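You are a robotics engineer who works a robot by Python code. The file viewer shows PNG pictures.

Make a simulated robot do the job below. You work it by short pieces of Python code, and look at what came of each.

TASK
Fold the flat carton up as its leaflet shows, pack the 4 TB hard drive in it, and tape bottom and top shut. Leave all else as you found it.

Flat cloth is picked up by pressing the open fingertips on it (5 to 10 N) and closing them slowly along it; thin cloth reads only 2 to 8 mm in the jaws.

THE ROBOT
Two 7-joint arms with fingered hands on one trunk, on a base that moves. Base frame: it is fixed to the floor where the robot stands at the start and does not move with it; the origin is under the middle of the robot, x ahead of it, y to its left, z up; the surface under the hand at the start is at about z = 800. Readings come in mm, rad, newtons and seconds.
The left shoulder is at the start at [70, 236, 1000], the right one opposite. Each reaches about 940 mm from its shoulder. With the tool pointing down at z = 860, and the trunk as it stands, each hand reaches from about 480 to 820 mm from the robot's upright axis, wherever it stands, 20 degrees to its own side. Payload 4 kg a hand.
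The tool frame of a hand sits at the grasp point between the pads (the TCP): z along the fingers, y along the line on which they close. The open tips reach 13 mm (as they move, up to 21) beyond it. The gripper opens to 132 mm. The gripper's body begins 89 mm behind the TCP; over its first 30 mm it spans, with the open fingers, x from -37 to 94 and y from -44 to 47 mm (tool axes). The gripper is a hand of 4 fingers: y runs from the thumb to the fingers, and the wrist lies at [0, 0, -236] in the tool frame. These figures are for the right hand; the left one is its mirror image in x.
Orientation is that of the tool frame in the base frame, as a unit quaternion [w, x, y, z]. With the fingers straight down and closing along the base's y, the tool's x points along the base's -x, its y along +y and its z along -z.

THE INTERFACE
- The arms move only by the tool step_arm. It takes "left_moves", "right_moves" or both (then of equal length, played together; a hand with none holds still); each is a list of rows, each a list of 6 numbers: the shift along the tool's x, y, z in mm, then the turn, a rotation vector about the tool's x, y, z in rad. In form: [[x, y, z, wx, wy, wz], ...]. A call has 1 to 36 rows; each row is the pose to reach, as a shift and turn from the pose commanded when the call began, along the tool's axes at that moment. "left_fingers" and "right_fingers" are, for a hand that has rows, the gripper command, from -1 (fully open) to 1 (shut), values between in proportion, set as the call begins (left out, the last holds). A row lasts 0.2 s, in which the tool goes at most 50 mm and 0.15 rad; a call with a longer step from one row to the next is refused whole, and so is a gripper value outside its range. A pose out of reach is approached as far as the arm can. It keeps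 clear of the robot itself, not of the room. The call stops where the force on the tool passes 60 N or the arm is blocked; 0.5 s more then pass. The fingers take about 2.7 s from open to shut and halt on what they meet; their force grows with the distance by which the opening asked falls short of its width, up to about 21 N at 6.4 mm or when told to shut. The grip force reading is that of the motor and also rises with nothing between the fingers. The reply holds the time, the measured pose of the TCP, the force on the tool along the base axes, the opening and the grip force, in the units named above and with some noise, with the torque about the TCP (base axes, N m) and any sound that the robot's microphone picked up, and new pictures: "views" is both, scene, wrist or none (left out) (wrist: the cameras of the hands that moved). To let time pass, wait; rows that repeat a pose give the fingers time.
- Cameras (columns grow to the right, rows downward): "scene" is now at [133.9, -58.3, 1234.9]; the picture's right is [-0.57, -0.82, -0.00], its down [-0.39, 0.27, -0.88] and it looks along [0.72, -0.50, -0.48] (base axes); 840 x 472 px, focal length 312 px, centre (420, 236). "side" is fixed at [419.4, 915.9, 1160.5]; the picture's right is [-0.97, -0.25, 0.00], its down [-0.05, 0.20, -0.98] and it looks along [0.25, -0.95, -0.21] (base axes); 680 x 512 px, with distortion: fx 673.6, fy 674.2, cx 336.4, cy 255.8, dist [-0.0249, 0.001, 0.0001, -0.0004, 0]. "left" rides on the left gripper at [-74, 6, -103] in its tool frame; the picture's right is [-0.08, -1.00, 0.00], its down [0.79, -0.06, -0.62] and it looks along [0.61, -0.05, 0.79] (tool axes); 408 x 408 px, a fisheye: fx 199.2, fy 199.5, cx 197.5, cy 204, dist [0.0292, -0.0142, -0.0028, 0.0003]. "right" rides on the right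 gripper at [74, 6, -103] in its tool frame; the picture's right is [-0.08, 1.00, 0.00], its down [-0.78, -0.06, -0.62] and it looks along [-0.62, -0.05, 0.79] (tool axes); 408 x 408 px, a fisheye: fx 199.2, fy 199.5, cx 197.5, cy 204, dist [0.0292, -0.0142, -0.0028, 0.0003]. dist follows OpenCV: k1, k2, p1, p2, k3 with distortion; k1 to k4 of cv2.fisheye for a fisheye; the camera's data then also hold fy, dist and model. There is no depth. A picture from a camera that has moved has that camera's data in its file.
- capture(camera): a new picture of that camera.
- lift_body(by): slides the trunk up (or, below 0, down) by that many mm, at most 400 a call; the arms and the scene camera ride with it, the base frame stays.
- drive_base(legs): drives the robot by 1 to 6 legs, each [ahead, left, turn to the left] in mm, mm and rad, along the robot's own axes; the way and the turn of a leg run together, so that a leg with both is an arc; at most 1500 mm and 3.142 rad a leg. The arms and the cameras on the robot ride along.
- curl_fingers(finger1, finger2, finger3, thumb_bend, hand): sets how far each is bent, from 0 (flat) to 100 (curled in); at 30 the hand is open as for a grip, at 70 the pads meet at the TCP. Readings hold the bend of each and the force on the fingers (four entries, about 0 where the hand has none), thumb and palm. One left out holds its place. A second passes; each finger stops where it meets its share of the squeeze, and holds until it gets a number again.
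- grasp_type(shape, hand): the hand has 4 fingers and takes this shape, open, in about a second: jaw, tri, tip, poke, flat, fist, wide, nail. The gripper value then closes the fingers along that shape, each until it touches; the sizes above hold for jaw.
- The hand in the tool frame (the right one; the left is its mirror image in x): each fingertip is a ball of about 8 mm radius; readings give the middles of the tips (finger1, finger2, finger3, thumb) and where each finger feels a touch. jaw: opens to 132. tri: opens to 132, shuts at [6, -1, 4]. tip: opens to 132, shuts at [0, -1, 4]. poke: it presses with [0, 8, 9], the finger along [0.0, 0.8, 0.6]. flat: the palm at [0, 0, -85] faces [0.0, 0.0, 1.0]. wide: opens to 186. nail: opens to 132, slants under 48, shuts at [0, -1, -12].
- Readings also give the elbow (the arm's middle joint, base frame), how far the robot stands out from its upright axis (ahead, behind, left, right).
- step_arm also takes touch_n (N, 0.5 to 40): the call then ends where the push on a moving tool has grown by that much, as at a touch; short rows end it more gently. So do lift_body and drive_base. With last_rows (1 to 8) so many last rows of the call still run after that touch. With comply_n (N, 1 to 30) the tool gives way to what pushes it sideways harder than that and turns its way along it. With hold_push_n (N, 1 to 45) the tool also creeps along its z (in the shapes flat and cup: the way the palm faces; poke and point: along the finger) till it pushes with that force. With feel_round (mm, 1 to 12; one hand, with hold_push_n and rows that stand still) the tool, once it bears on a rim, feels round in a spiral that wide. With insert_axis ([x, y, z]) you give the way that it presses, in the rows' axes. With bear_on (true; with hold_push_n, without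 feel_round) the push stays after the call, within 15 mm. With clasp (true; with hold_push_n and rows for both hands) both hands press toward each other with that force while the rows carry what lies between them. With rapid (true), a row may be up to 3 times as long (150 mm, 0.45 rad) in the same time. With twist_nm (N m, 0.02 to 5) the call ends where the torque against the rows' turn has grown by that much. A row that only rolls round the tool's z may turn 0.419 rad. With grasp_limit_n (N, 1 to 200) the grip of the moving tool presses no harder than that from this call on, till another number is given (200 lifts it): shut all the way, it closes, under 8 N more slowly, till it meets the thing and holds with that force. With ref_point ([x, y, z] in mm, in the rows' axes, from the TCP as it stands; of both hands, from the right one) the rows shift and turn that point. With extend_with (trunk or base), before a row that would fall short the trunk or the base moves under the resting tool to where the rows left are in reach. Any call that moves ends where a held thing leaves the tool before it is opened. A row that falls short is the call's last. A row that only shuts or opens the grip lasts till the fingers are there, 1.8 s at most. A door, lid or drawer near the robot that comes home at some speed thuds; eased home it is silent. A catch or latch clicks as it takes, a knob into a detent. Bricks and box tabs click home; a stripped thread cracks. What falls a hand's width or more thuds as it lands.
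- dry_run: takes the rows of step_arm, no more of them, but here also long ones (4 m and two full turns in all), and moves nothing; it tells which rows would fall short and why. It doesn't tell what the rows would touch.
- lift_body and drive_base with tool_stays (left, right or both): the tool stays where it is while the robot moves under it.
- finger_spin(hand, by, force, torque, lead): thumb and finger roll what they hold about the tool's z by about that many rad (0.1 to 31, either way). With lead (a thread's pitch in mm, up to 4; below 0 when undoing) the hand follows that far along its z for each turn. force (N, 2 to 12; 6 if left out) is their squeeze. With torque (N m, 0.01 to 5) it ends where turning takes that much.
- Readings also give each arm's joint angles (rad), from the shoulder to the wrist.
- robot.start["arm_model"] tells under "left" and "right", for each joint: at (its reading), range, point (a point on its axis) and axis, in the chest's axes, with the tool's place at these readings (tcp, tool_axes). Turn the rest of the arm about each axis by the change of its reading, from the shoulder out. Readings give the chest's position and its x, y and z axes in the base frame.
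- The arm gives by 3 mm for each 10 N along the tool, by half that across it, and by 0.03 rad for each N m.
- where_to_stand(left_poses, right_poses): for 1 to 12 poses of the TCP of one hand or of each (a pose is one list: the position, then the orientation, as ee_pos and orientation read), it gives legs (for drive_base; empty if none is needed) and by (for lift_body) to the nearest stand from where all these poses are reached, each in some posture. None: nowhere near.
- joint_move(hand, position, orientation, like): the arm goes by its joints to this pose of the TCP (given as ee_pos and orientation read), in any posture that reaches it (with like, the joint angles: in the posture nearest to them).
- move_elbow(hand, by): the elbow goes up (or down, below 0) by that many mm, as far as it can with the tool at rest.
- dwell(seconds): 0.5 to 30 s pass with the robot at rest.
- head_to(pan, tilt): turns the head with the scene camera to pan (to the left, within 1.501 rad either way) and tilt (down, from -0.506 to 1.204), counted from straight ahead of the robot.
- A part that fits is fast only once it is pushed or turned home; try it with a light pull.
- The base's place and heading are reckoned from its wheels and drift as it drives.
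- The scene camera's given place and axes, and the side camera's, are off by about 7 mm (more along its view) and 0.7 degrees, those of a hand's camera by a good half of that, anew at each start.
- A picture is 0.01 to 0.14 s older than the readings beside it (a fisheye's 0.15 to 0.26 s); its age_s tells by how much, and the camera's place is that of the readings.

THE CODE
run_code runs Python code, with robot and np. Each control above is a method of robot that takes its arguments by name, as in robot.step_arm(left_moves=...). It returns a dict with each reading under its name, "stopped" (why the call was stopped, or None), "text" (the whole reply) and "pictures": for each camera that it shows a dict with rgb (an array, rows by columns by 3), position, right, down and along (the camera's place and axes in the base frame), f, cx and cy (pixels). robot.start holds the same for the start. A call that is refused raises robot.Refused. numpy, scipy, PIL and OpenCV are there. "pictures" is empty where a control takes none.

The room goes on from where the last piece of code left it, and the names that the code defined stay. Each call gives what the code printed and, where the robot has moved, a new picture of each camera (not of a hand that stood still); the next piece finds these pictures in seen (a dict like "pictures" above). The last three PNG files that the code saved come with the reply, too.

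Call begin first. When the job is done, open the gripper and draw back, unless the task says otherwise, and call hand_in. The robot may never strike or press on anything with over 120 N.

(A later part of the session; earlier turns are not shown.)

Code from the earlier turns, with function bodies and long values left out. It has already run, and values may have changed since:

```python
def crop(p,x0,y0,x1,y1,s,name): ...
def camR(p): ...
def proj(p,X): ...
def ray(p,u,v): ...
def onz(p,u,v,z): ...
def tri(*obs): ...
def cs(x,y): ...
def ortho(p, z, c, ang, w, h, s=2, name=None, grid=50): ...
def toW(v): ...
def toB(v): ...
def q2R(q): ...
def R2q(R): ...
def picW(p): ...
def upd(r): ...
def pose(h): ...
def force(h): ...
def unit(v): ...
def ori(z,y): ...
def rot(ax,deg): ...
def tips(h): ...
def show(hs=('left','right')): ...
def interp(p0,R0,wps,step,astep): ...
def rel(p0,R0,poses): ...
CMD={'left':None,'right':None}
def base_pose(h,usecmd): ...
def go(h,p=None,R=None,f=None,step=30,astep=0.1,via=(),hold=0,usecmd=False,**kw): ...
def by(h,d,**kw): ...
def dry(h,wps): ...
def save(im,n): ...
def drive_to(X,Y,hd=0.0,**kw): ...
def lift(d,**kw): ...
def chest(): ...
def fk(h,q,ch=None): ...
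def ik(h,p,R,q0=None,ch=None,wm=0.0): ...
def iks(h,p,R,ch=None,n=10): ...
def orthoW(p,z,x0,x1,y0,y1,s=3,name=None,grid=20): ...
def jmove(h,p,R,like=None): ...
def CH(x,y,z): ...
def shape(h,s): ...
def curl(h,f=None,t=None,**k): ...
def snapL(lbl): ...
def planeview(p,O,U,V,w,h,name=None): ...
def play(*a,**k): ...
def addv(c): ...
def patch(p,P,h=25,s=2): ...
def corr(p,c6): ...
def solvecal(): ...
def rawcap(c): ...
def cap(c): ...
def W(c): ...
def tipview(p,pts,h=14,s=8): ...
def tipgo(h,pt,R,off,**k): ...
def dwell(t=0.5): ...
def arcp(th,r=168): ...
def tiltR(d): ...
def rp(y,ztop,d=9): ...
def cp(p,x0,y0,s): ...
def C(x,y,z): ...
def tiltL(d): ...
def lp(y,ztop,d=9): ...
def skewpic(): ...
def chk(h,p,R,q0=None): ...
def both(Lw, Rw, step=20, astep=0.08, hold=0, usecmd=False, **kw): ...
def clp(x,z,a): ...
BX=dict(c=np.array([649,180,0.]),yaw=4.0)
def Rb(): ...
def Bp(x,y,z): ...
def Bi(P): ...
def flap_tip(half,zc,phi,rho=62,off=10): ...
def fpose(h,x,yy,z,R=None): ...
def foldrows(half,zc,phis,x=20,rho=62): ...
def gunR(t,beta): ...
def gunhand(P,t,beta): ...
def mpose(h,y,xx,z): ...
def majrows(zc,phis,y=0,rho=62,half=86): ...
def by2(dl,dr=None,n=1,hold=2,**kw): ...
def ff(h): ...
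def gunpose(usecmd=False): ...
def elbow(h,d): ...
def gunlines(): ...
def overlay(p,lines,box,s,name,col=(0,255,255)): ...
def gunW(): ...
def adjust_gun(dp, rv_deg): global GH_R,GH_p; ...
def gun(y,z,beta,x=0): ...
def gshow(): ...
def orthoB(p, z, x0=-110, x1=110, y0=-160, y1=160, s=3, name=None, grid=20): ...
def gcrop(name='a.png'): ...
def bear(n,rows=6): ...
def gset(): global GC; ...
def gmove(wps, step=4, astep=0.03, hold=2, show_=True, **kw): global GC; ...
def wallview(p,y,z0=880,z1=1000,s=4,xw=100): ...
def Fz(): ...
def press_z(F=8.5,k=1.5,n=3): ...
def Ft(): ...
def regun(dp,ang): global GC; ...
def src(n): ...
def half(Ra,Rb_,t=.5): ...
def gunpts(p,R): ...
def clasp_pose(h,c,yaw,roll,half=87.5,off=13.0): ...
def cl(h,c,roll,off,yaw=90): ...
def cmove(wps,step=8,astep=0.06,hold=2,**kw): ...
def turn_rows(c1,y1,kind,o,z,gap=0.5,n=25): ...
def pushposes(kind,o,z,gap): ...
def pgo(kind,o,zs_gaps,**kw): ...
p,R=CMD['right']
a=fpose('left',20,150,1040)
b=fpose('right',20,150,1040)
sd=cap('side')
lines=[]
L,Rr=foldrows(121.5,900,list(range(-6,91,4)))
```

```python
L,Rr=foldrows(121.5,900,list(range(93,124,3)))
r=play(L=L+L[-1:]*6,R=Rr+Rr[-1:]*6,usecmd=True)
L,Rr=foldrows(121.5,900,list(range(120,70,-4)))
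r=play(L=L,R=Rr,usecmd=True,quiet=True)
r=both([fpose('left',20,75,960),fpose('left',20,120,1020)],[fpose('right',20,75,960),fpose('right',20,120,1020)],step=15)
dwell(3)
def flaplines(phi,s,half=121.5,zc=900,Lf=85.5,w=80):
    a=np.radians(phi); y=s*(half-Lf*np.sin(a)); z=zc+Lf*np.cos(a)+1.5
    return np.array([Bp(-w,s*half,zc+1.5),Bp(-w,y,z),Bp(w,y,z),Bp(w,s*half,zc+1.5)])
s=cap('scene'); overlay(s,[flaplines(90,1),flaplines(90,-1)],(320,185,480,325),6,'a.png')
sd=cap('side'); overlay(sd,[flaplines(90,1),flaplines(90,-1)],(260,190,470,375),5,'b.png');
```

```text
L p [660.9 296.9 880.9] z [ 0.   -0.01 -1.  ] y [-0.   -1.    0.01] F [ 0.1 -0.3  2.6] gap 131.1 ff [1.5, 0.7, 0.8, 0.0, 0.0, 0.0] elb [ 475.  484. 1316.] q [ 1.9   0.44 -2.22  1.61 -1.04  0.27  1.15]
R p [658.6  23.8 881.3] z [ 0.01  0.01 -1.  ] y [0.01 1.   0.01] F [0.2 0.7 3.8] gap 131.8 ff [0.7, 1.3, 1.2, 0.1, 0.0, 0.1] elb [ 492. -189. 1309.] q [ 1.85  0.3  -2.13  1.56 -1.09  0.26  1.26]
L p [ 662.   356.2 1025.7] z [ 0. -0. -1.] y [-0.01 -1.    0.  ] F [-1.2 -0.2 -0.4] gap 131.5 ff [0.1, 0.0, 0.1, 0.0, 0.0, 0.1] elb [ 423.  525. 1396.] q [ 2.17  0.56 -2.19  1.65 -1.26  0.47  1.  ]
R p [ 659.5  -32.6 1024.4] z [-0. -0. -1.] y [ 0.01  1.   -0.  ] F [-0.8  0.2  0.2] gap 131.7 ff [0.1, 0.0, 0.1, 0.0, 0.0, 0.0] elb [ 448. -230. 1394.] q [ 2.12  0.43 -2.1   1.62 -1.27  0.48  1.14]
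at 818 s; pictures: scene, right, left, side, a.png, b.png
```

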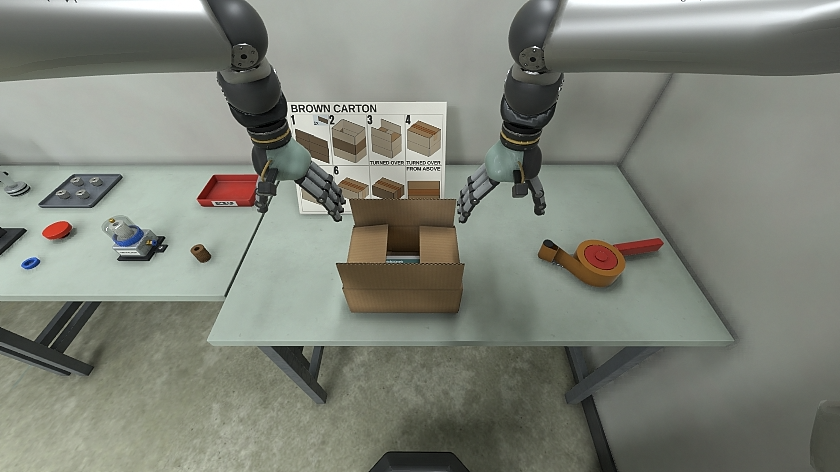

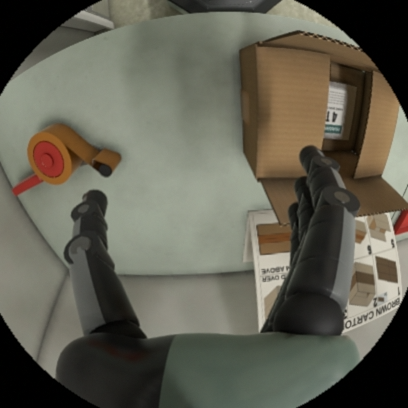

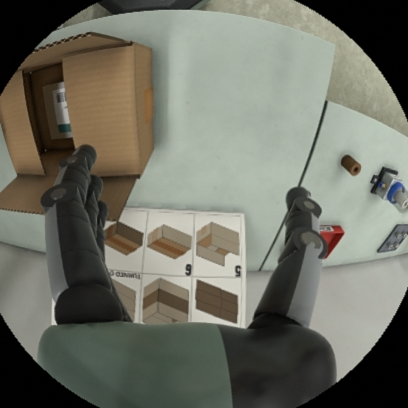

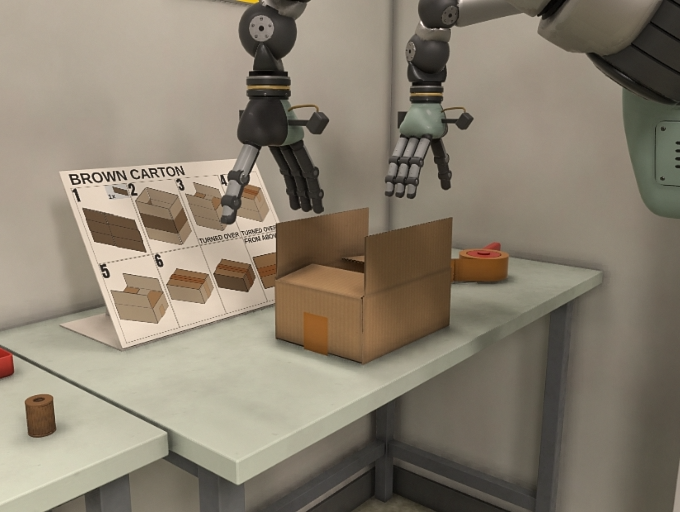

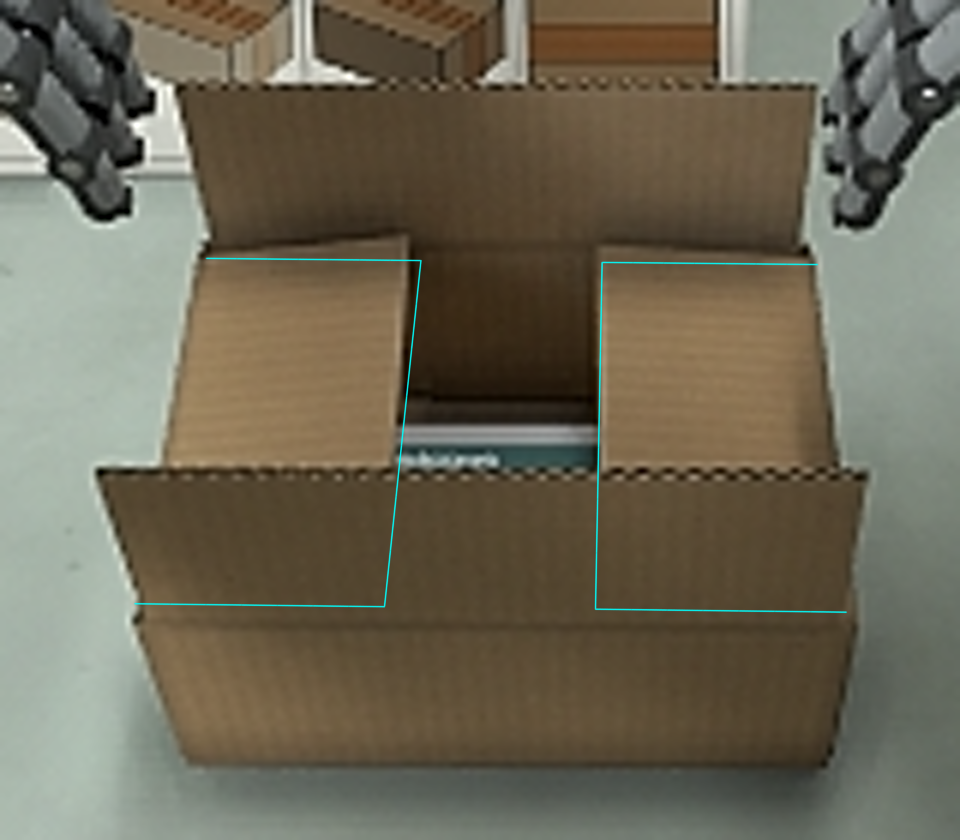

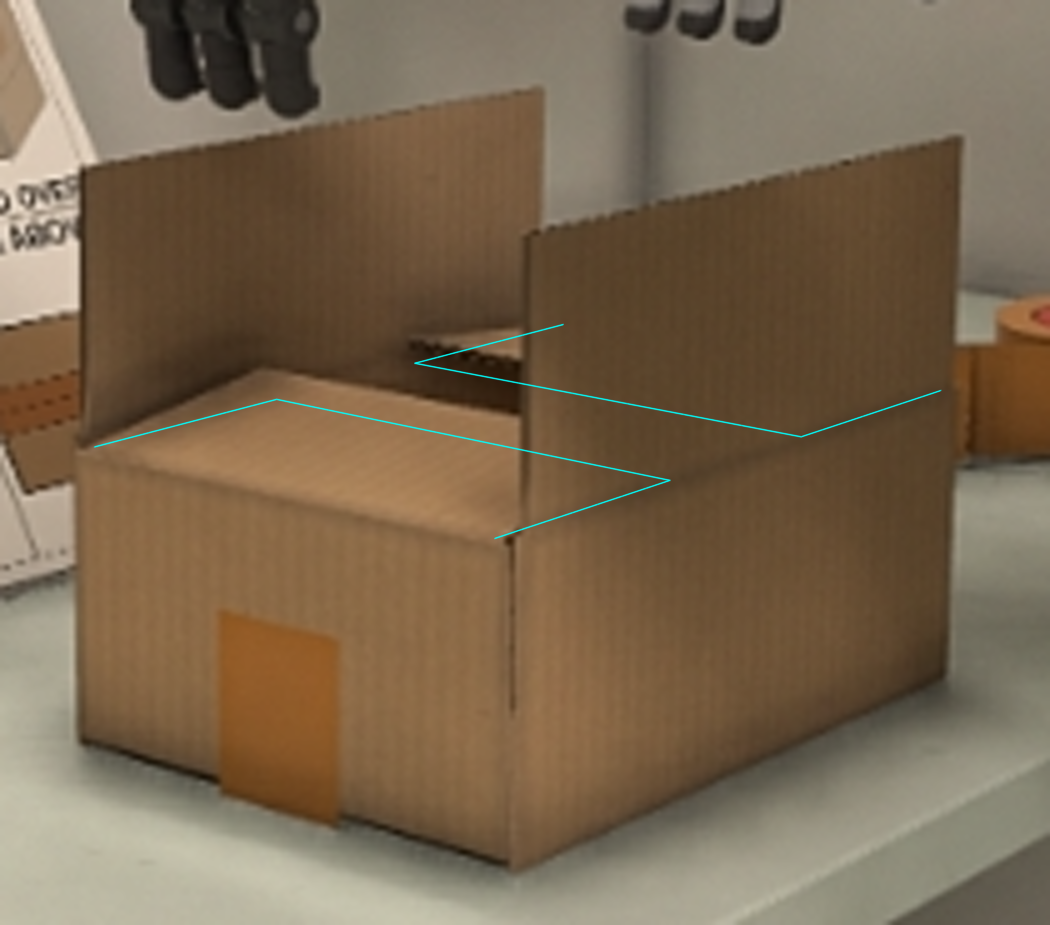

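```python
r=both([fpose('left',20,62,935)],[fpose('right',20,62,935)],step=15,quiet=True)
L,Rr=foldrows(121.5,900,list(range(80,129,4)))
r=play(L=L+L[-1:]*6,R=Rr+Rr[-1:]*6,usecmd=True)
L,Rr=foldrows(121.5,900,list(range(124,70,-4)))
r=play(L=L,R=Rr,usecmd=True,quiet=True)
r=both([fpose('left',20,75,950),fpose('left',-45,150,990)],[fpose('right',20,75,950),fpose('right',45,150,990)],step=15)
dwell(3)
sd=cap('side'); overlay(sd,[flaplines(90,1),flaplines(90,-1)],(260,190,470,375),5,'b.png');
```

```text
L p [659.5 299.5 877.4] z [-0. -0. -1.] y [-0. -1.  0.] F [-0.2 -0.8  2.4] gap 131.6 ff [1.4, 1.1, 0.6, 0.1, 0.0, 0.0] elb [ 475.  487. 1313.] q [ 1.87  0.44 -2.2   1.6  -1.06  0.26  1.13]
R p [658.1  21.4 875.8] z [ 0.    0.01 -1.  ] y [0.   1.   0.01] F [-0.3  1.5  4. ] gap 131.8 ff [1.0, 0.9, 1.1, 0.0, 0.0, 0.0] elb [ 495. -190. 1304.] q [ 1.83  0.31 -2.13  1.55 -1.09  0.26  1.23]
L p [596.7 386.9 993.8] z [ 0. -0. -1.] y [-0. -1.  0.] F [ 0.9  0.5 -0.3] gap 131.6 ff [0.0, 0.1, 0.0, 0.1, 0.0, 0.1] elb [ 392.  583. 1372.] q [ 2.18  0.77 -2.17  1.93 -1.27  0.34  1.08]
R p [682.3 -63.5 995.3] z [ 0.  0. -1.] y [0.01 1.   0.  ] F [ 1.   0.2 -0.6] gap 131.1 ff [0.0, 0.0, 0.1, 0.0, 0.0, 0.1] elb [ 453. -239. 1374.] q [ 2.07  0.46 -2.15  1.54 -1.23  0.45  1.04]
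at 833 s; pictures: scene, right, left, side, b.png
```

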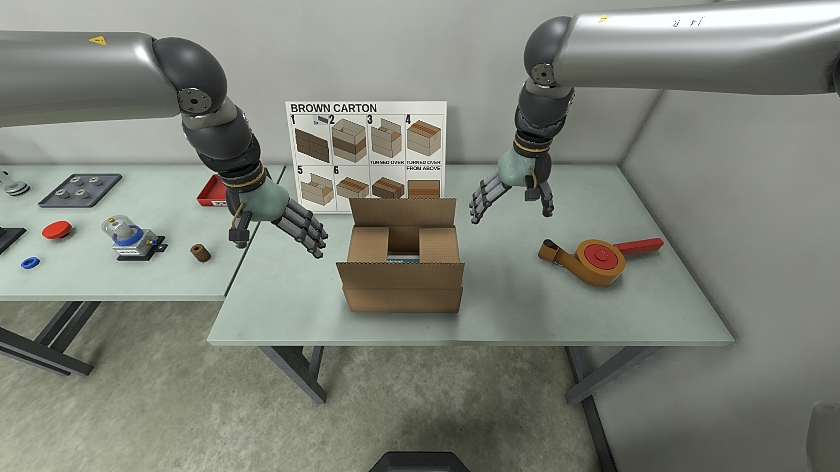

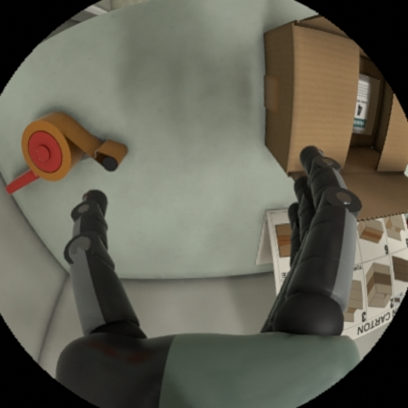

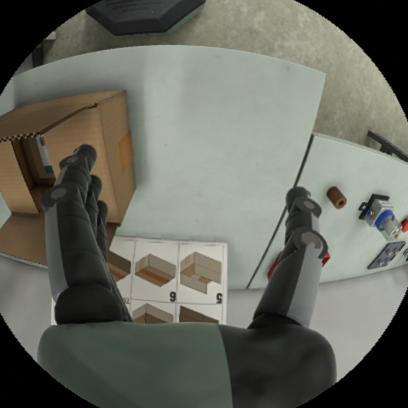

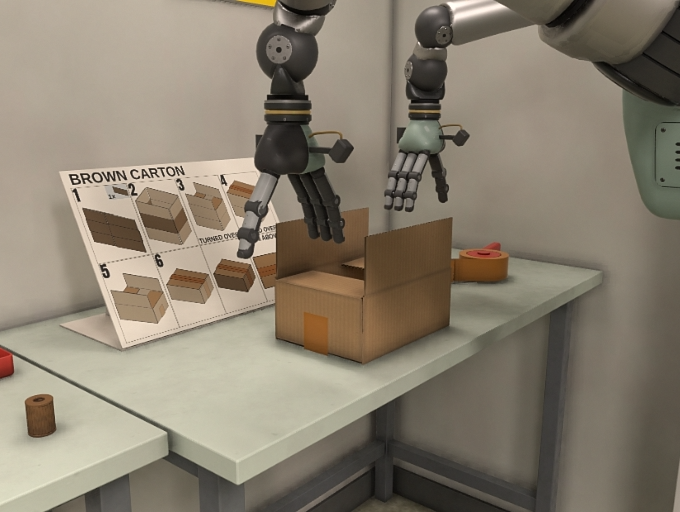

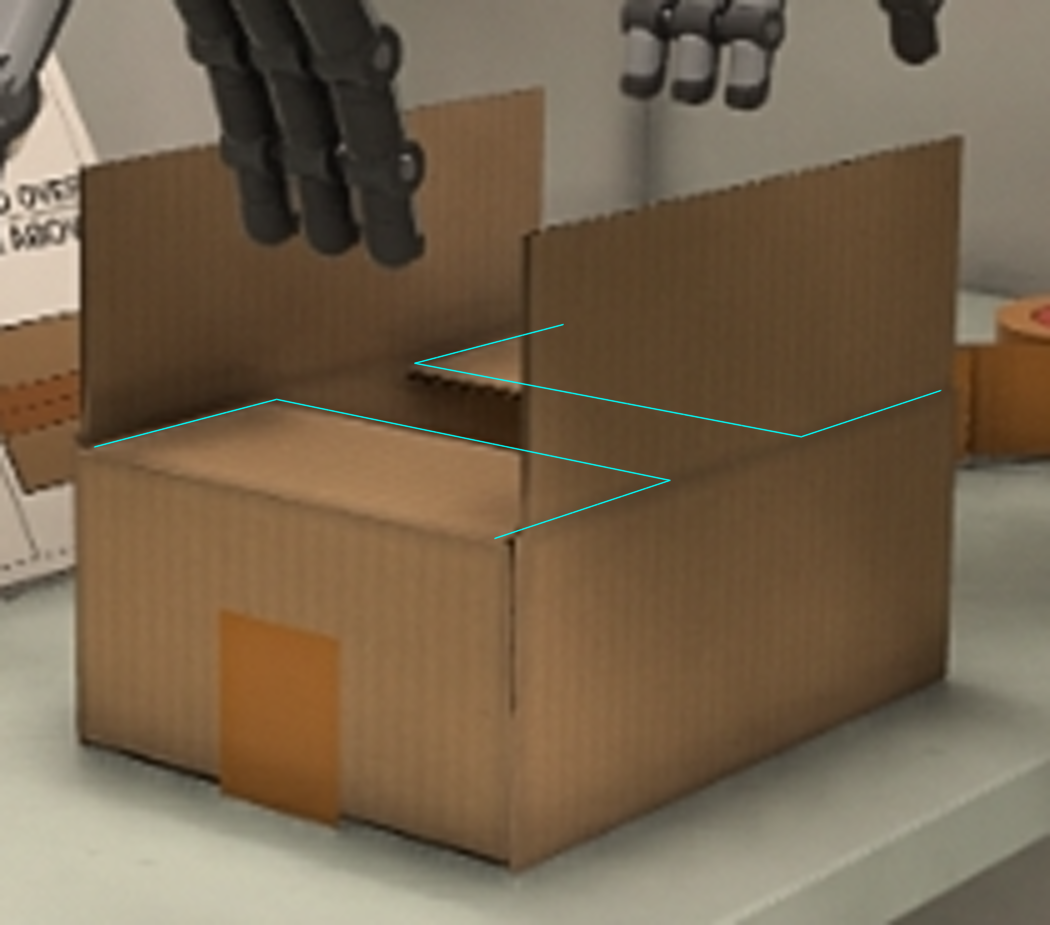

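```python
r=pgo('short',-45,[(875,16)],step=20,quiet=True)
r=pgo('short',-45,[(865,2)],step=6,hold=1,quiet=True)
L,Rr=turn_rows([643,172,0],20,'short',-45,865,gap=0.5,n=16)
r=play(L=L,R=Rr,usecmd=True)
if not r['stopped']:
    L,Rr=turn_rows([645,180,0],42,'short',-45,865,gap=0.5,n=17)
    r=play(L=L+L[-1:]*2,R=Rr+Rr[-1:]*2,usecmd=True)
r=pgo('short',-45,[(870,15),(1035,18)],step=20,quiet=True)
s=cap('scene'); orthoB(s,902,name='a.png')
```

```text
L p [530.3 350.7 869.9] z [ 0.  0. -1.] y [ 0.34 -0.94 -0.  ] F [-2.2  3.3  0.5] gap 131.5 ff [2.3, 0.8, 0.0, 0.0, 0.0, 0.0] elb [ 418.  588. 1297.] q [ 1.85  0.78 -2.12  2.11 -1.17 -0.01  1.62]
R p [758.5  -8.6 870.3] z [-0.   -0.01 -1.  ] y [-0.34  0.94 -0.01] F [ 0.2 -3.7 -0.7] gap 131.0 ff [0.0, 0.7, 2.5, 0.0, 0.0, 0.1] elb [ 506. -131. 1275.] q [ 1.74  0.13 -2.24  1.   -1.1   0.47  0.58]
  >> right hand out of reach, approached as far as the arm can: row 13 (row 13: joint 3 at its end (1 is at the shoulder); short by 4.0 mm and 0.017 rad)
L p [483.8 315.9 869.2] z [-0. -0. -1.] y [ 0.6 -0.8 -0. ] F [-1.6  1.9 -0.6] gap 130.5 ff [1.9, 0.5, 0.0, 0.1, 0.1, 0.1] elb [ 434.  570. 1295.] q [ 1.84  0.73 -2.08  2.26 -1.19 -0.05  2.11]
R p [803.1  37.7 868.4] z [-0.   -0.01 -1.  ] y [-0.59  0.81 -0.  ] F [ 1.5 -1.3  0.9] gap 130.4 ff [0.0, 0.0, 2.3, 0.0, 0.0, 0.0] elb [ 503.  -27. 1226.] q [ 1.62 -0.19 -2.55  0.46 -1.04  0.88  0.25]
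  >> right hand out of reach, approached as far as the arm can: row 1 (row 1: joint 3 at its end (1 is at the shoulder); short by 12.0 mm and 0.052 rad)
at 843 s; pictures: scene, right, left, side, a.png
```

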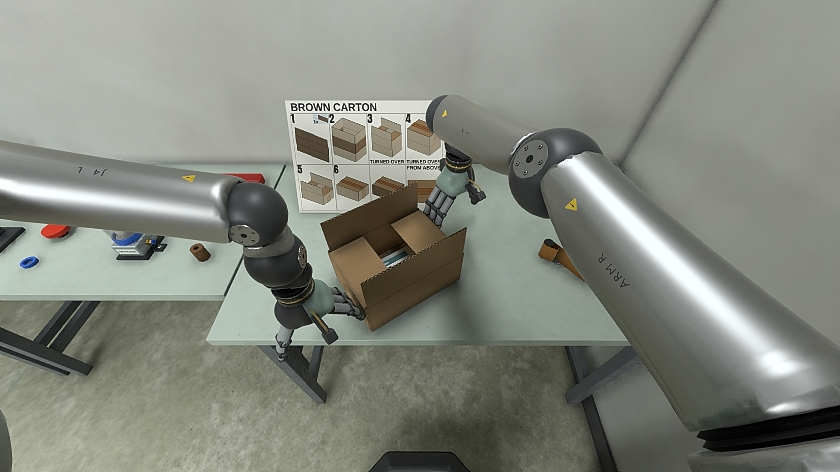

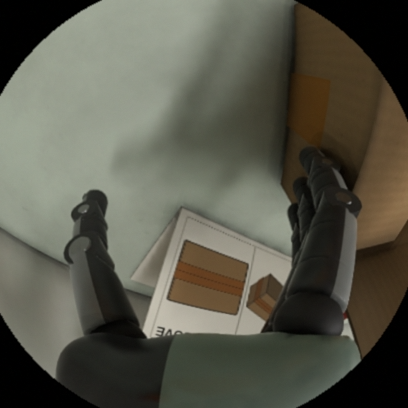

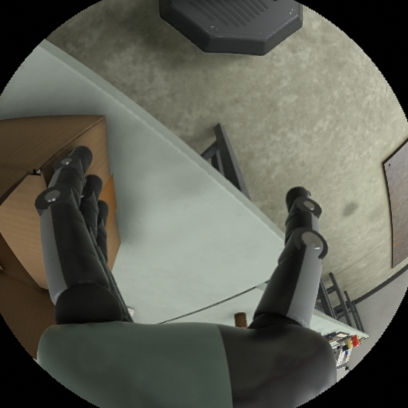

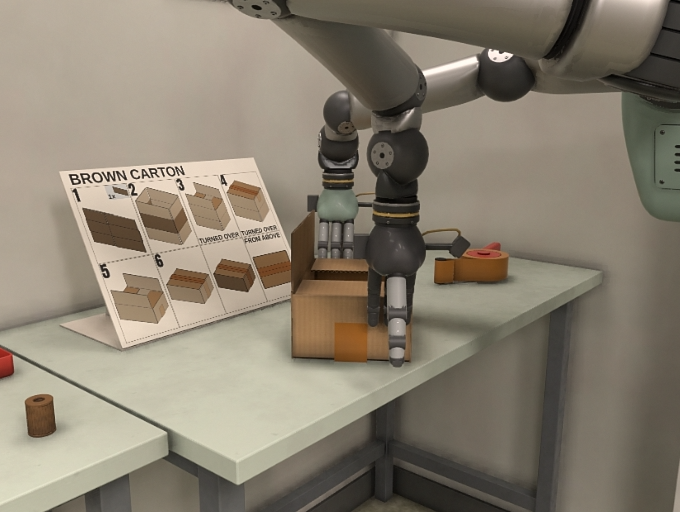

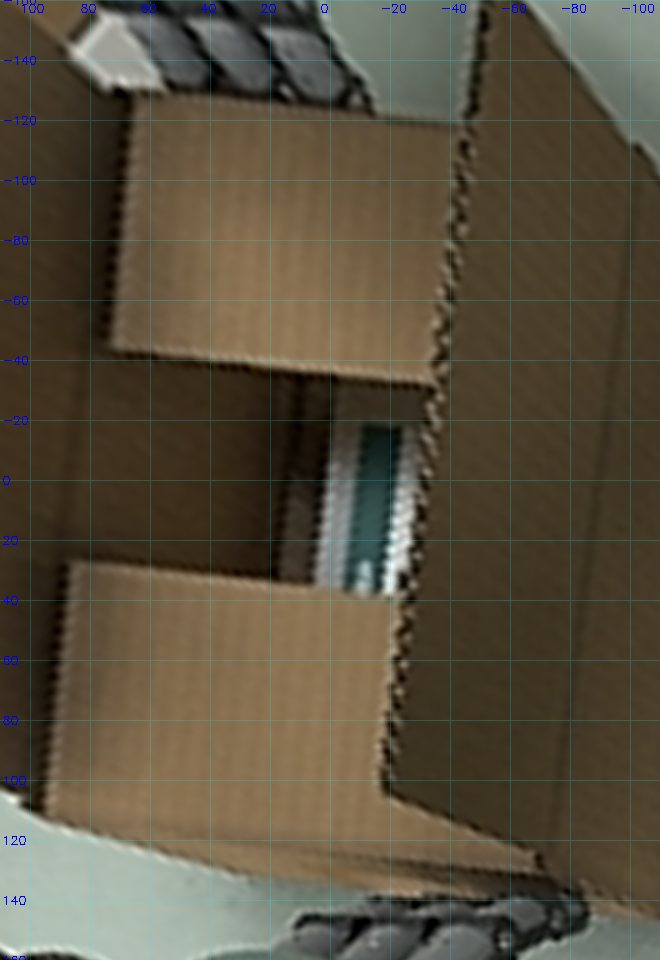

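```python
BX['c']=np.array([644,177,0.]); BX['yaw']=36.3
show(); print(Bi(tips('left')).round(1).tolist(),Bi(tips('right')).round(1).tolist())
r=go('left',*fpose('left',-45,146,868),step=6,quiet=True)
r=go('right',*fpose('right',30,142,868),step=4)
print(Bi(tips('right')).round(1).tolist())
r=go('right',*fpose('right',0,148,880),step=8,quiet=True)
r=both([fpose('left',-30,150,1035)],[fpose('right',-10,150,1035)],step=20)
s=cap('scene'); orthoB(s,902,name='a.png')
```

```text
L p [476.3 315.3 873.5] z [ 0.01 -0.   -1.  ] y [ 0.63 -0.77  0.01] F [ 0.  -0.1  0.5] gap 131.8 ff [0.4, 0.0, 0.1, 0.1, 0.0, 0.0] elb [ 430.  575. 1293.] q [ 1.84  0.74 -2.08  2.3  -1.2  -0.07  2.18]
R p [803.8  38.7 869.2] z [ 0.  0. -1.] y [-0.59  0.8  -0.  ] F [ 1.7 -1.7 -0.4] gap 130.3 ff [0.1, 0.0, 2.4, 0.1, 0.0, 0.0] elb [ 502.  -29. 1228.] q [ 1.63 -0.18 -2.51  0.48 -1.05  0.84  0.23]
[[-72.2, 132.7, 870.4], [-49.1, 137.1, 868.9], [-26.8, 138.8, 868.2], [-57.9, 287.3, 869.8]] [[23.9, -131.7, 863.6], [45.9, -132.8, 864.2], [69.9, -132.9, 863.5], [47.1, -281.1, 866.5]]
R p [794.1  22.8 873.6] z [-0. -0. -1.] y [-0.6  0.8  0. ] F [0.9 0.4 0.4] gap 130.6 ff [0.0, 0.0, 0.0, 0.0, 0.0, 0.0] elb [ 506.  -58. 1244.] q [ 1.67 -0.09 -2.39  0.61 -1.1   0.72  0.19]
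[[6.3, -138.8, 868.6], [28.3, -139.8, 869.0], [52.3, -139.9, 868.1], [29.7, -288.4, 870.2]]
L p [ 488.   339.4 1040.4] z [-0.  0. -1.] y [ 0.59 -0.81 -0.  ] F [-0.2 -0.1 -0.2] gap 131.7 ff [0.1, 0.0, 0.0, 0.0, 0.0, 0.1] elb [ 355.  590. 1410.] q [ 2.37  0.8  -2.08  2.33 -1.28  0.45  2.08]
R p [ 769.3   -9.8 1040.3] z [-0. -0. -1.] y [-0.59  0.81  0.  ] F [-1.  -0.2  0. ] gap 130.6 ff [0.0, 0.1, 0.0, 0.1, 0.0, 0.0] elb [ 484. -108. 1370.] q [ 2.02  0.07 -2.29  0.91 -1.3   0.77  0.15]
at 852 s; pictures: scene, right, left, side, a.png
```

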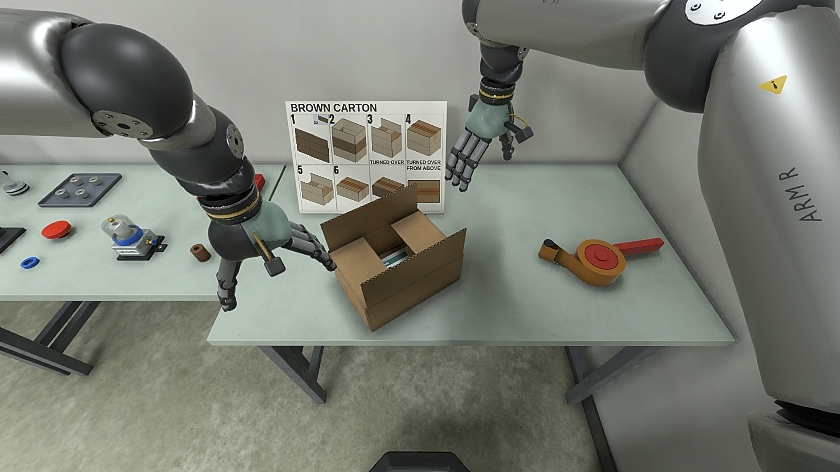

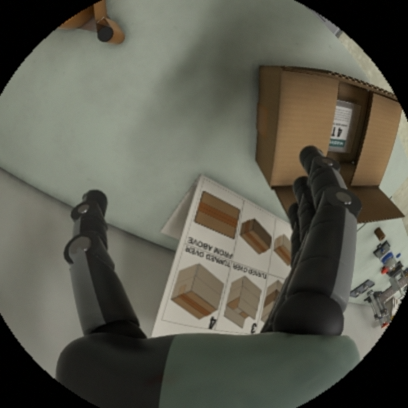

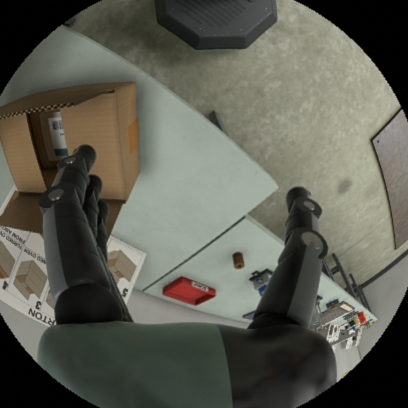

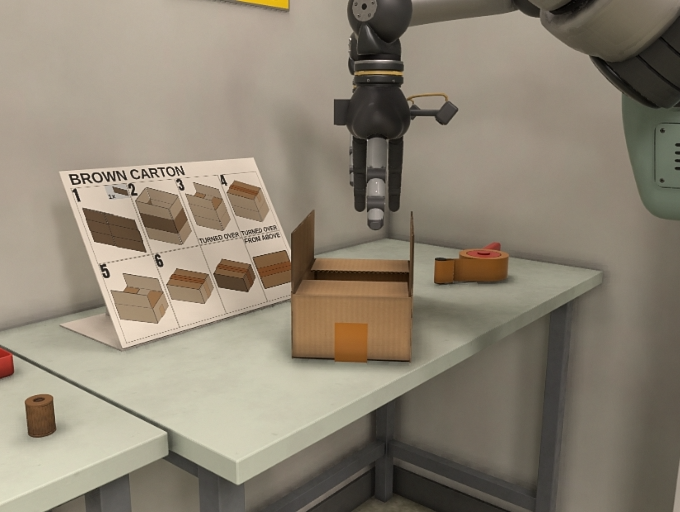

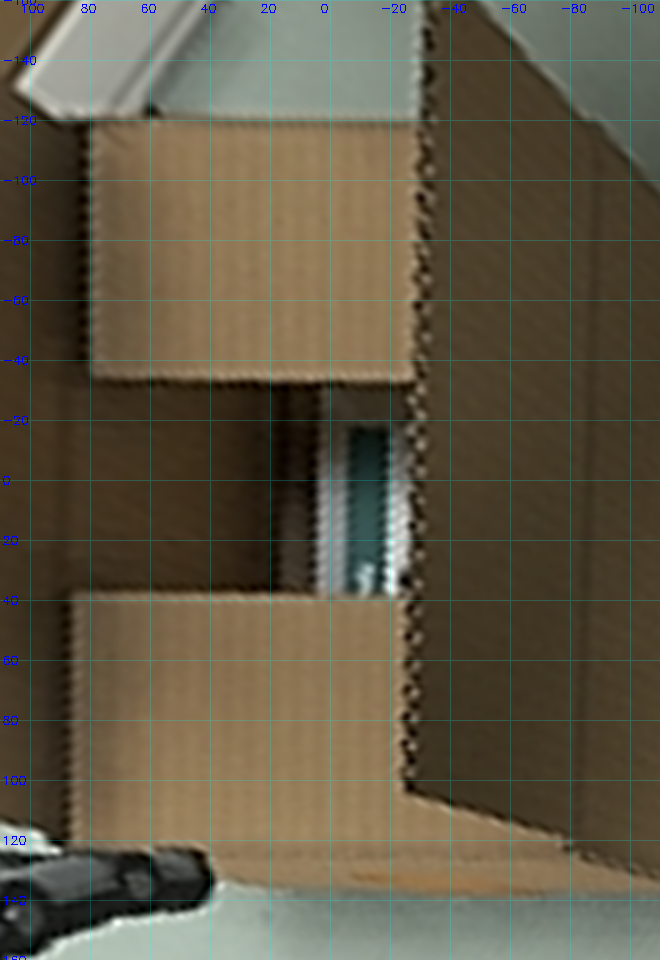

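```python
BX['c']=Bp(1,2,0); BX['yaw']=34.9
a,b=pushposes('long',55,1040,16)
Lv=(np.array([620,390,1055.]),half(pose('left')[1],a[1])); Rv=(np.array([650,-30,1055.]),half(pose('right')[1],b[1]))
r=both([Lv,a],[Rv,b],step=30)
r=pgo('long',55,[(875,14)],step=20,quiet=True)
r=pgo('long',55,[(865,1.5)],step=6,hold=1)
L,Rr=turn_rows([645,180,0],65.3,'long',55,865,gap=0,n=25)
r=play(L=L+L[-1:]*2,R=Rr+Rr[-1:]*2,usecmd=True)
BX['yaw']=64.8
r=pgo('long',55,[(870,14),(960,16)],step=12,quiet=True)
s=cap('scene'); orthoB(s,902,name='a.png')
```

```text
L p [ 764.2  330.5 1045.3] z [ 0.  0. -1.] y [-0.82 -0.57 -0.  ] F [-0.6 -0.5  0.5] gap 131.7 ff [0.0, 0.1, 0.0, 0.1, 0.1, 0.1] elb [ 469.  414. 1395.] q [ 2.11  0.21 -2.4   1.07 -1.2   0.78 -0.17]
R p [ 523.2   28.8 1044.1] z [ 0.01 -0.   -1.  ] y [0.82 0.58 0.  ] F [ 0.3 -0.5  0.6] gap 130.6 ff [0.1, 0.1, 0.0, 0.1, 0.0, 0.0] elb [ 425. -238. 1423.] q [ 2.23  0.46 -1.93  2.11 -1.23  0.47  2.58]
L p [753.4 320.5 871.3] z [ 0.  0. -1.] y [-0.82 -0.57  0.  ] F [2.2 0.4 0.7] gap 131.8 ff [0.6, 0.4, 0.2, 0.1, 0.0, 0.0] elb [ 497.  440. 1278.] q [ 1.75  0.29 -2.18  1.09 -1.14  0.4  -0.13]
R p [535.7  35.6 870.9] z [-0.    0.01 -1.  ] y [0.82 0.57 0.  ] F [0.1 0.7 0.2] gap 130.6 ff [0.0, 0.0, 0.0, 0.0, 0.1, 0.1] elb [ 483. -212. 1321.] q [ 1.88  0.38 -2.12  2.01 -1.06  0.09  2.54]
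L p [664.6 356.4 869.9] z [-0. -0. -1.] y [-0.42 -0.91  0.  ] F [1.8 3.6 0.4] gap 131.5 ff [1.1, 1.3, 1.4, 0.0, 0.1, 0.0] elb [ 463.  535. 1276.] q [ 1.75  0.6  -2.02  1.55 -1.23  0.15  0.51]
R p [624.3   0.8 870.5] z [-0.  0. -1.] y [0.42 0.91 0.  ] F [-2.4 -2.9  0.9] gap 131.2 ff [1.5, 1.4, 0.7, 0.0, 0.1, 0.1] elb [ 485. -215. 1319.] q [ 1.89  0.37 -2.2   1.72 -1.03  0.22  1.75]
at 868 s; pictures: scene, right, left, side, a.png
```

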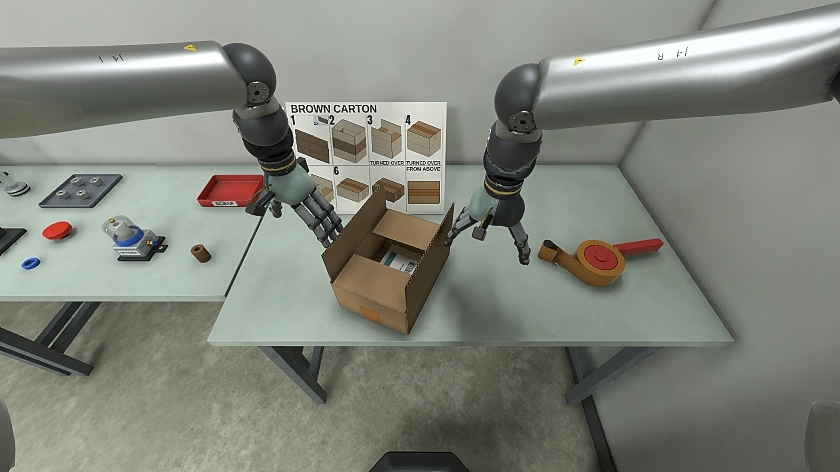

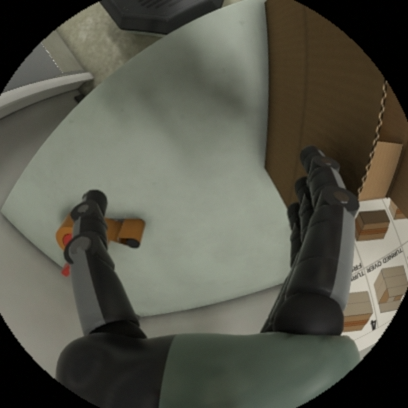

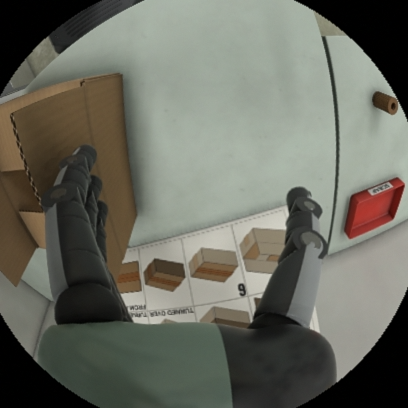

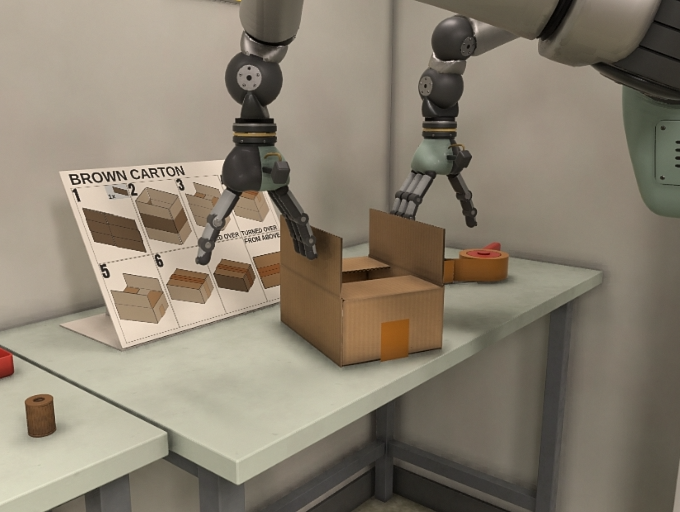

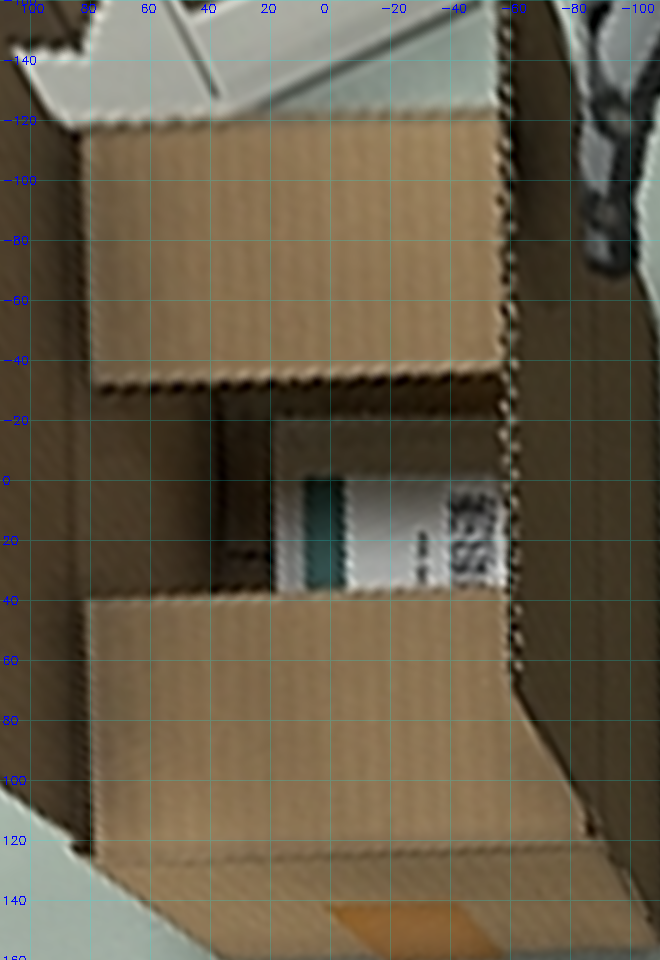

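```python
BX['c']=Bp(-1,1,0); BX['yaw']=65.5; tt=Rb()[:,1].copy(); nn=Rb()[:,0].copy(); print(BX)
r=both([mpose('left',0,112,965)],[mpose('right',0,112,965)],step=15,quiet=True)
L,Rr=majrows(903.5,list(range(-8,85,4)))
r=play(L=L+L[-1:]*2,R=Rr+Rr[-1:]*2)
print(Bi(tips('left')).round(1).tolist(),Bi(tips('right')).round(1).tolist())
for ph in (88,91,94):
    L,Rr=majrows(903.5,[ph]); r=play(L=L*4,R=Rr*4,usecmd=True)
    print(ph,Bi(tips('left'))[:3].mean(0).round(1),Bi(tips('right'))[:3].mean(0).round(1))
```

```text
{'c': array([643.67, 179.52,   0.  ]), 'yaw': 65.5}
L p [686.1 270.8 927.6] z [-0.   -0.01 -1.  ] y [-0.41 -0.91  0.01] F [0.2 1.5 3.6] gap 131.7 ff [3.7, 0.8, 0.1, 0.0, 0.0, 0.1] elb [ 483.  471. 1316.] q [ 1.85  0.39 -2.02  1.46 -1.25  0.3   0.63]
R p [602.5  89.9 926.9] z [ 0.01  0.   -1.  ] y [0.41 0.91 0.01] F [-0.1 -1.4  2.8] gap 131.5 ff [0.5, 0.2, 2.8, 0.0, 0.1, 0.1] elb [ 486. -153. 1349.] q [ 1.96  0.21 -2.07  1.73 -1.09  0.3   1.93]
[[26.0, 21.5, 922.0], [26.8, -1.1, 922.8], [26.4, -23.7, 924.0], [177.3, -0.0, 923.3]] [[-24.1, 23.1, 922.0], [-23.7, 0.9, 922.4], [-26.0, -23.0, 922.2], [-173.1, 0.4, 923.1]]
L p [684.8 270.7 925.5] z [-0.   -0.01 -1.  ] y [-0.41 -0.91  0.01] F [0.  0.4 3.7] gap 131.7 ff [1.0, 0.8, 2.2, 0.0, 0.0, 0.0] elb [ 484.  466. 1316.] q [ 1.86  0.39 -2.04  1.47 -1.23  0.3   0.64]
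R p [602.9  92.4 922.1] z [ 0.    0.01 -1.  ] y [0.42 0.91 0.01] F [-0.7 -1.   3.7] gap 131.5 ff [2.1, 0.9, 0.4, 0.0, 0.1, 0.0] elb [ 489. -153. 1347.] q [ 1.95  0.2  -2.08  1.72 -1.09  0.29  1.93]
88 [ 25.9   0.5 921.5] [-22.2   0.8 917.3]
L p [683.8 268.6 920.7] z [-0.   -0.01 -1.  ] y [-0.41 -0.91  0.01] F [0.3 0.8 3. ] gap 131.8 ff [1.4, 1.2, 0.6, 0.0, 0.0, 0.1] elb [ 481.  465. 1316.] q [ 1.85  0.39 -2.04  1.47 -1.23  0.3   0.65]
R p [604.5  93.  919.2] z [ 0.01  0.01 -1.  ] y [0.41 0.91 0.01] F [ 0.1 -0.9  3.3] gap 131.1 ff [0.9, 2.2, 0.7, 0.0, 0.0, 0.0] elb [ 489. -155. 1342.] q [ 1.94  0.2  -2.08  1.72 -1.09  0.29  1.93]
91 [ 23.8   0.2 915.7] [-21.2  -0.2 914.7]
L p [683.3 268.7 918.6] z [-0.   -0.01 -1.  ] y [-0.41 -0.91  0.01] F [0.7 1.  4. ] gap 131.0 ff [0.8, 2.5, 0.5, 0.1, 0.0, 0.0] elb [ 482.  467. 1312.] q [ 1.84  0.39 -2.04  1.47 -1.22  0.29  0.65]
R p [604.1  93.9 916.7] z [ 0.01  0.01 -1.  ] y [0.41 0.91 0.01] F [-0.5  0.6  3.1] gap 131.2 ff [1.2, 0.7, 1.8, 0.0, 0.0, 0.0] elb [ 490. -149. 1349.] q [ 1.93  0.2  -2.08  1.71 -1.08  0.28  1.93]
94 [ 23.7   1.  914.3] [-19.9   0.7 911.9]
at 879 s; pictures: scene, right, left, side
```

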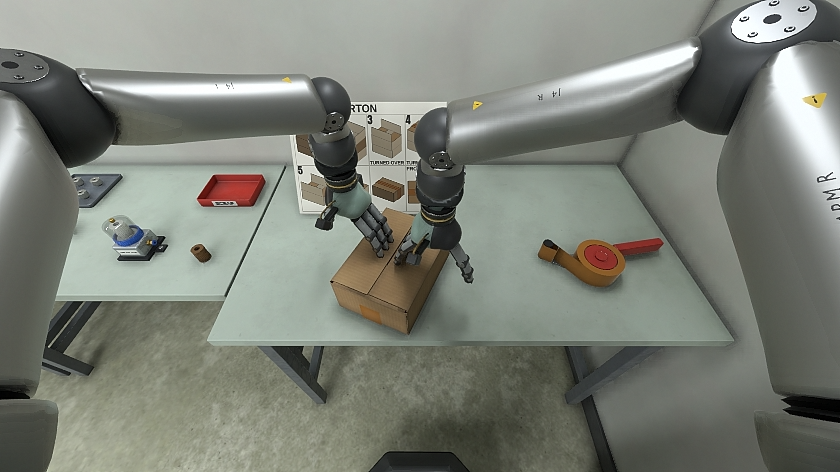

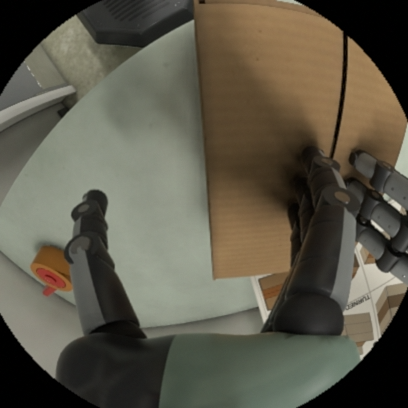

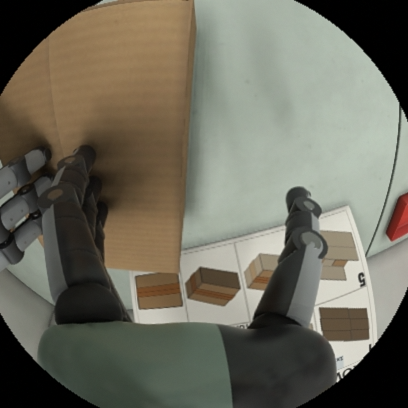

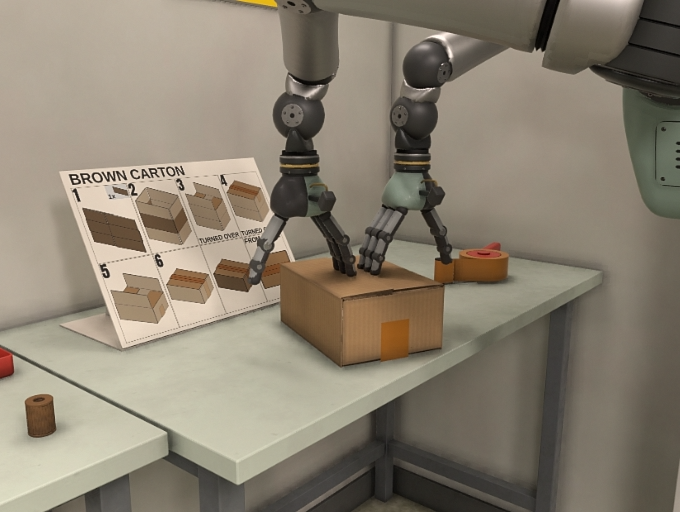

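```python
for ph in (96,98,100):
    L,Rr=majrows(903.5,[ph]); r=play(L=L*4,R=Rr*4,usecmd=True)
    print(ph,Bi(tips('left'))[:3].mean(0).round(1),Bi(tips('right'))[:3].mean(0).round(1))
    if min(force('left')[2],force('right')[2])>6.5: break
dwell(25); show()
sd=cap('side'); crop(sd,260,220,470,375,5,'b.png'); s=cap('scene'); orthoB(s,905,name='a.png')
```

```text
L p [683.  269.4 915.7] z [ 0.   -0.01 -1.  ] y [-0.41 -0.91  0.01] F [0.6 0.7 2.6] gap 130.5 ff [0.8, 0.8, 0.9, 0.0, 0.1, 0.0] elb [ 484.  467. 1310.] q [ 1.84  0.39 -2.04  1.47 -1.22  0.29  0.65]
R p [603.5  92.7 916.1] z [ 0.01  0.01 -1.  ] y [0.41 0.91 0.02] F [-1.1 -0.6  6.5] gap 131.3 ff [2.1, 3.2, 1.6, 0.0, 0.0, 0.1] elb [ 490. -155. 1340.] q [ 1.93  0.2  -2.08  1.71 -1.08  0.28  1.92]
96 [ 24.3   1.8 911.7] [-21.5   1.2 911.8]
L p [682.9 269.1 915.2] z [-0.   -0.02 -1.  ] y [-0.42 -0.91  0.02] F [0.  2.3 4.6] gap 131.8 ff [2.0, 2.2, 1.6, 0.0, 0.0, 0.0] elb [ 484.  467. 1310.] q [ 1.84  0.39 -2.04  1.46 -1.22  0.29  0.64]
R p [605.4  93.  914.8] z [ 0.01  0.02 -1.  ] y [0.41 0.91 0.02] F [-1.8 -2.3  8.1] gap 130.8 ff [2.7, 1.8, 3.3, 0.1, 0.0, 0.1] elb [ 488. -153. 1340.] q [ 1.93  0.2  -2.08  1.71 -1.07  0.27  1.92]
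98 [ 24.    1.9 911.6] [-20.5  -0.7 911.3]
L p [683.9 267.9 913.9] z [-0.01 -0.02 -1.  ] y [-0.42 -0.91  0.03] F [1.1 2.6 8.4] gap 131.7 ff [4.4, 2.8, 1.5, 0.1, 0.1, 0.0] elb [ 482.  470. 1308.] q [ 1.83  0.39 -2.04  1.46 -1.21  0.29  0.64]
R p [603.5  93.5 913.2] z [ 0.01  0.02 -1.  ] y [0.41 0.91 0.03] F [-1.  -1.4 11.3] gap 131.2 ff [5.7, 3.7, 2.4, 0.1, 0.0, 0.0] elb [ 488. -155. 1341.] q [ 1.93  0.21 -2.08  1.72 -1.07  0.27  1.92]
100 [ 23.3   0.5 911. ] [-20.8   1.3 910.3]
L p [683.8 267.3 914. ] z [-0.   -0.02 -1.  ] y [-0.41 -0.91  0.02] F [-0.8  1.   9.1] gap 131.7 ff [3.2, 1.7, 3.5, 0.0, 0.1, 0.0] elb [ 482.  470. 1308.] q [ 1.83  0.39 -2.04  1.46 -1.21  0.29  0.64]
R p [604.6  94.6 914.5] z [ 0.01  0.02 -1.  ] y [0.41 0.91 0.03] F [-0.3 -1.1 10.9] gap 131.2 ff [5.0, 2.7, 3.4, 0.0, 0.1, 0.0] elb [ 488. -155. 1341.] q [ 1.93  0.21 -2.08  1.72 -1.07  0.27  1.93]
at 908 s; pictures: scene, left, side, b.png, a.png
```

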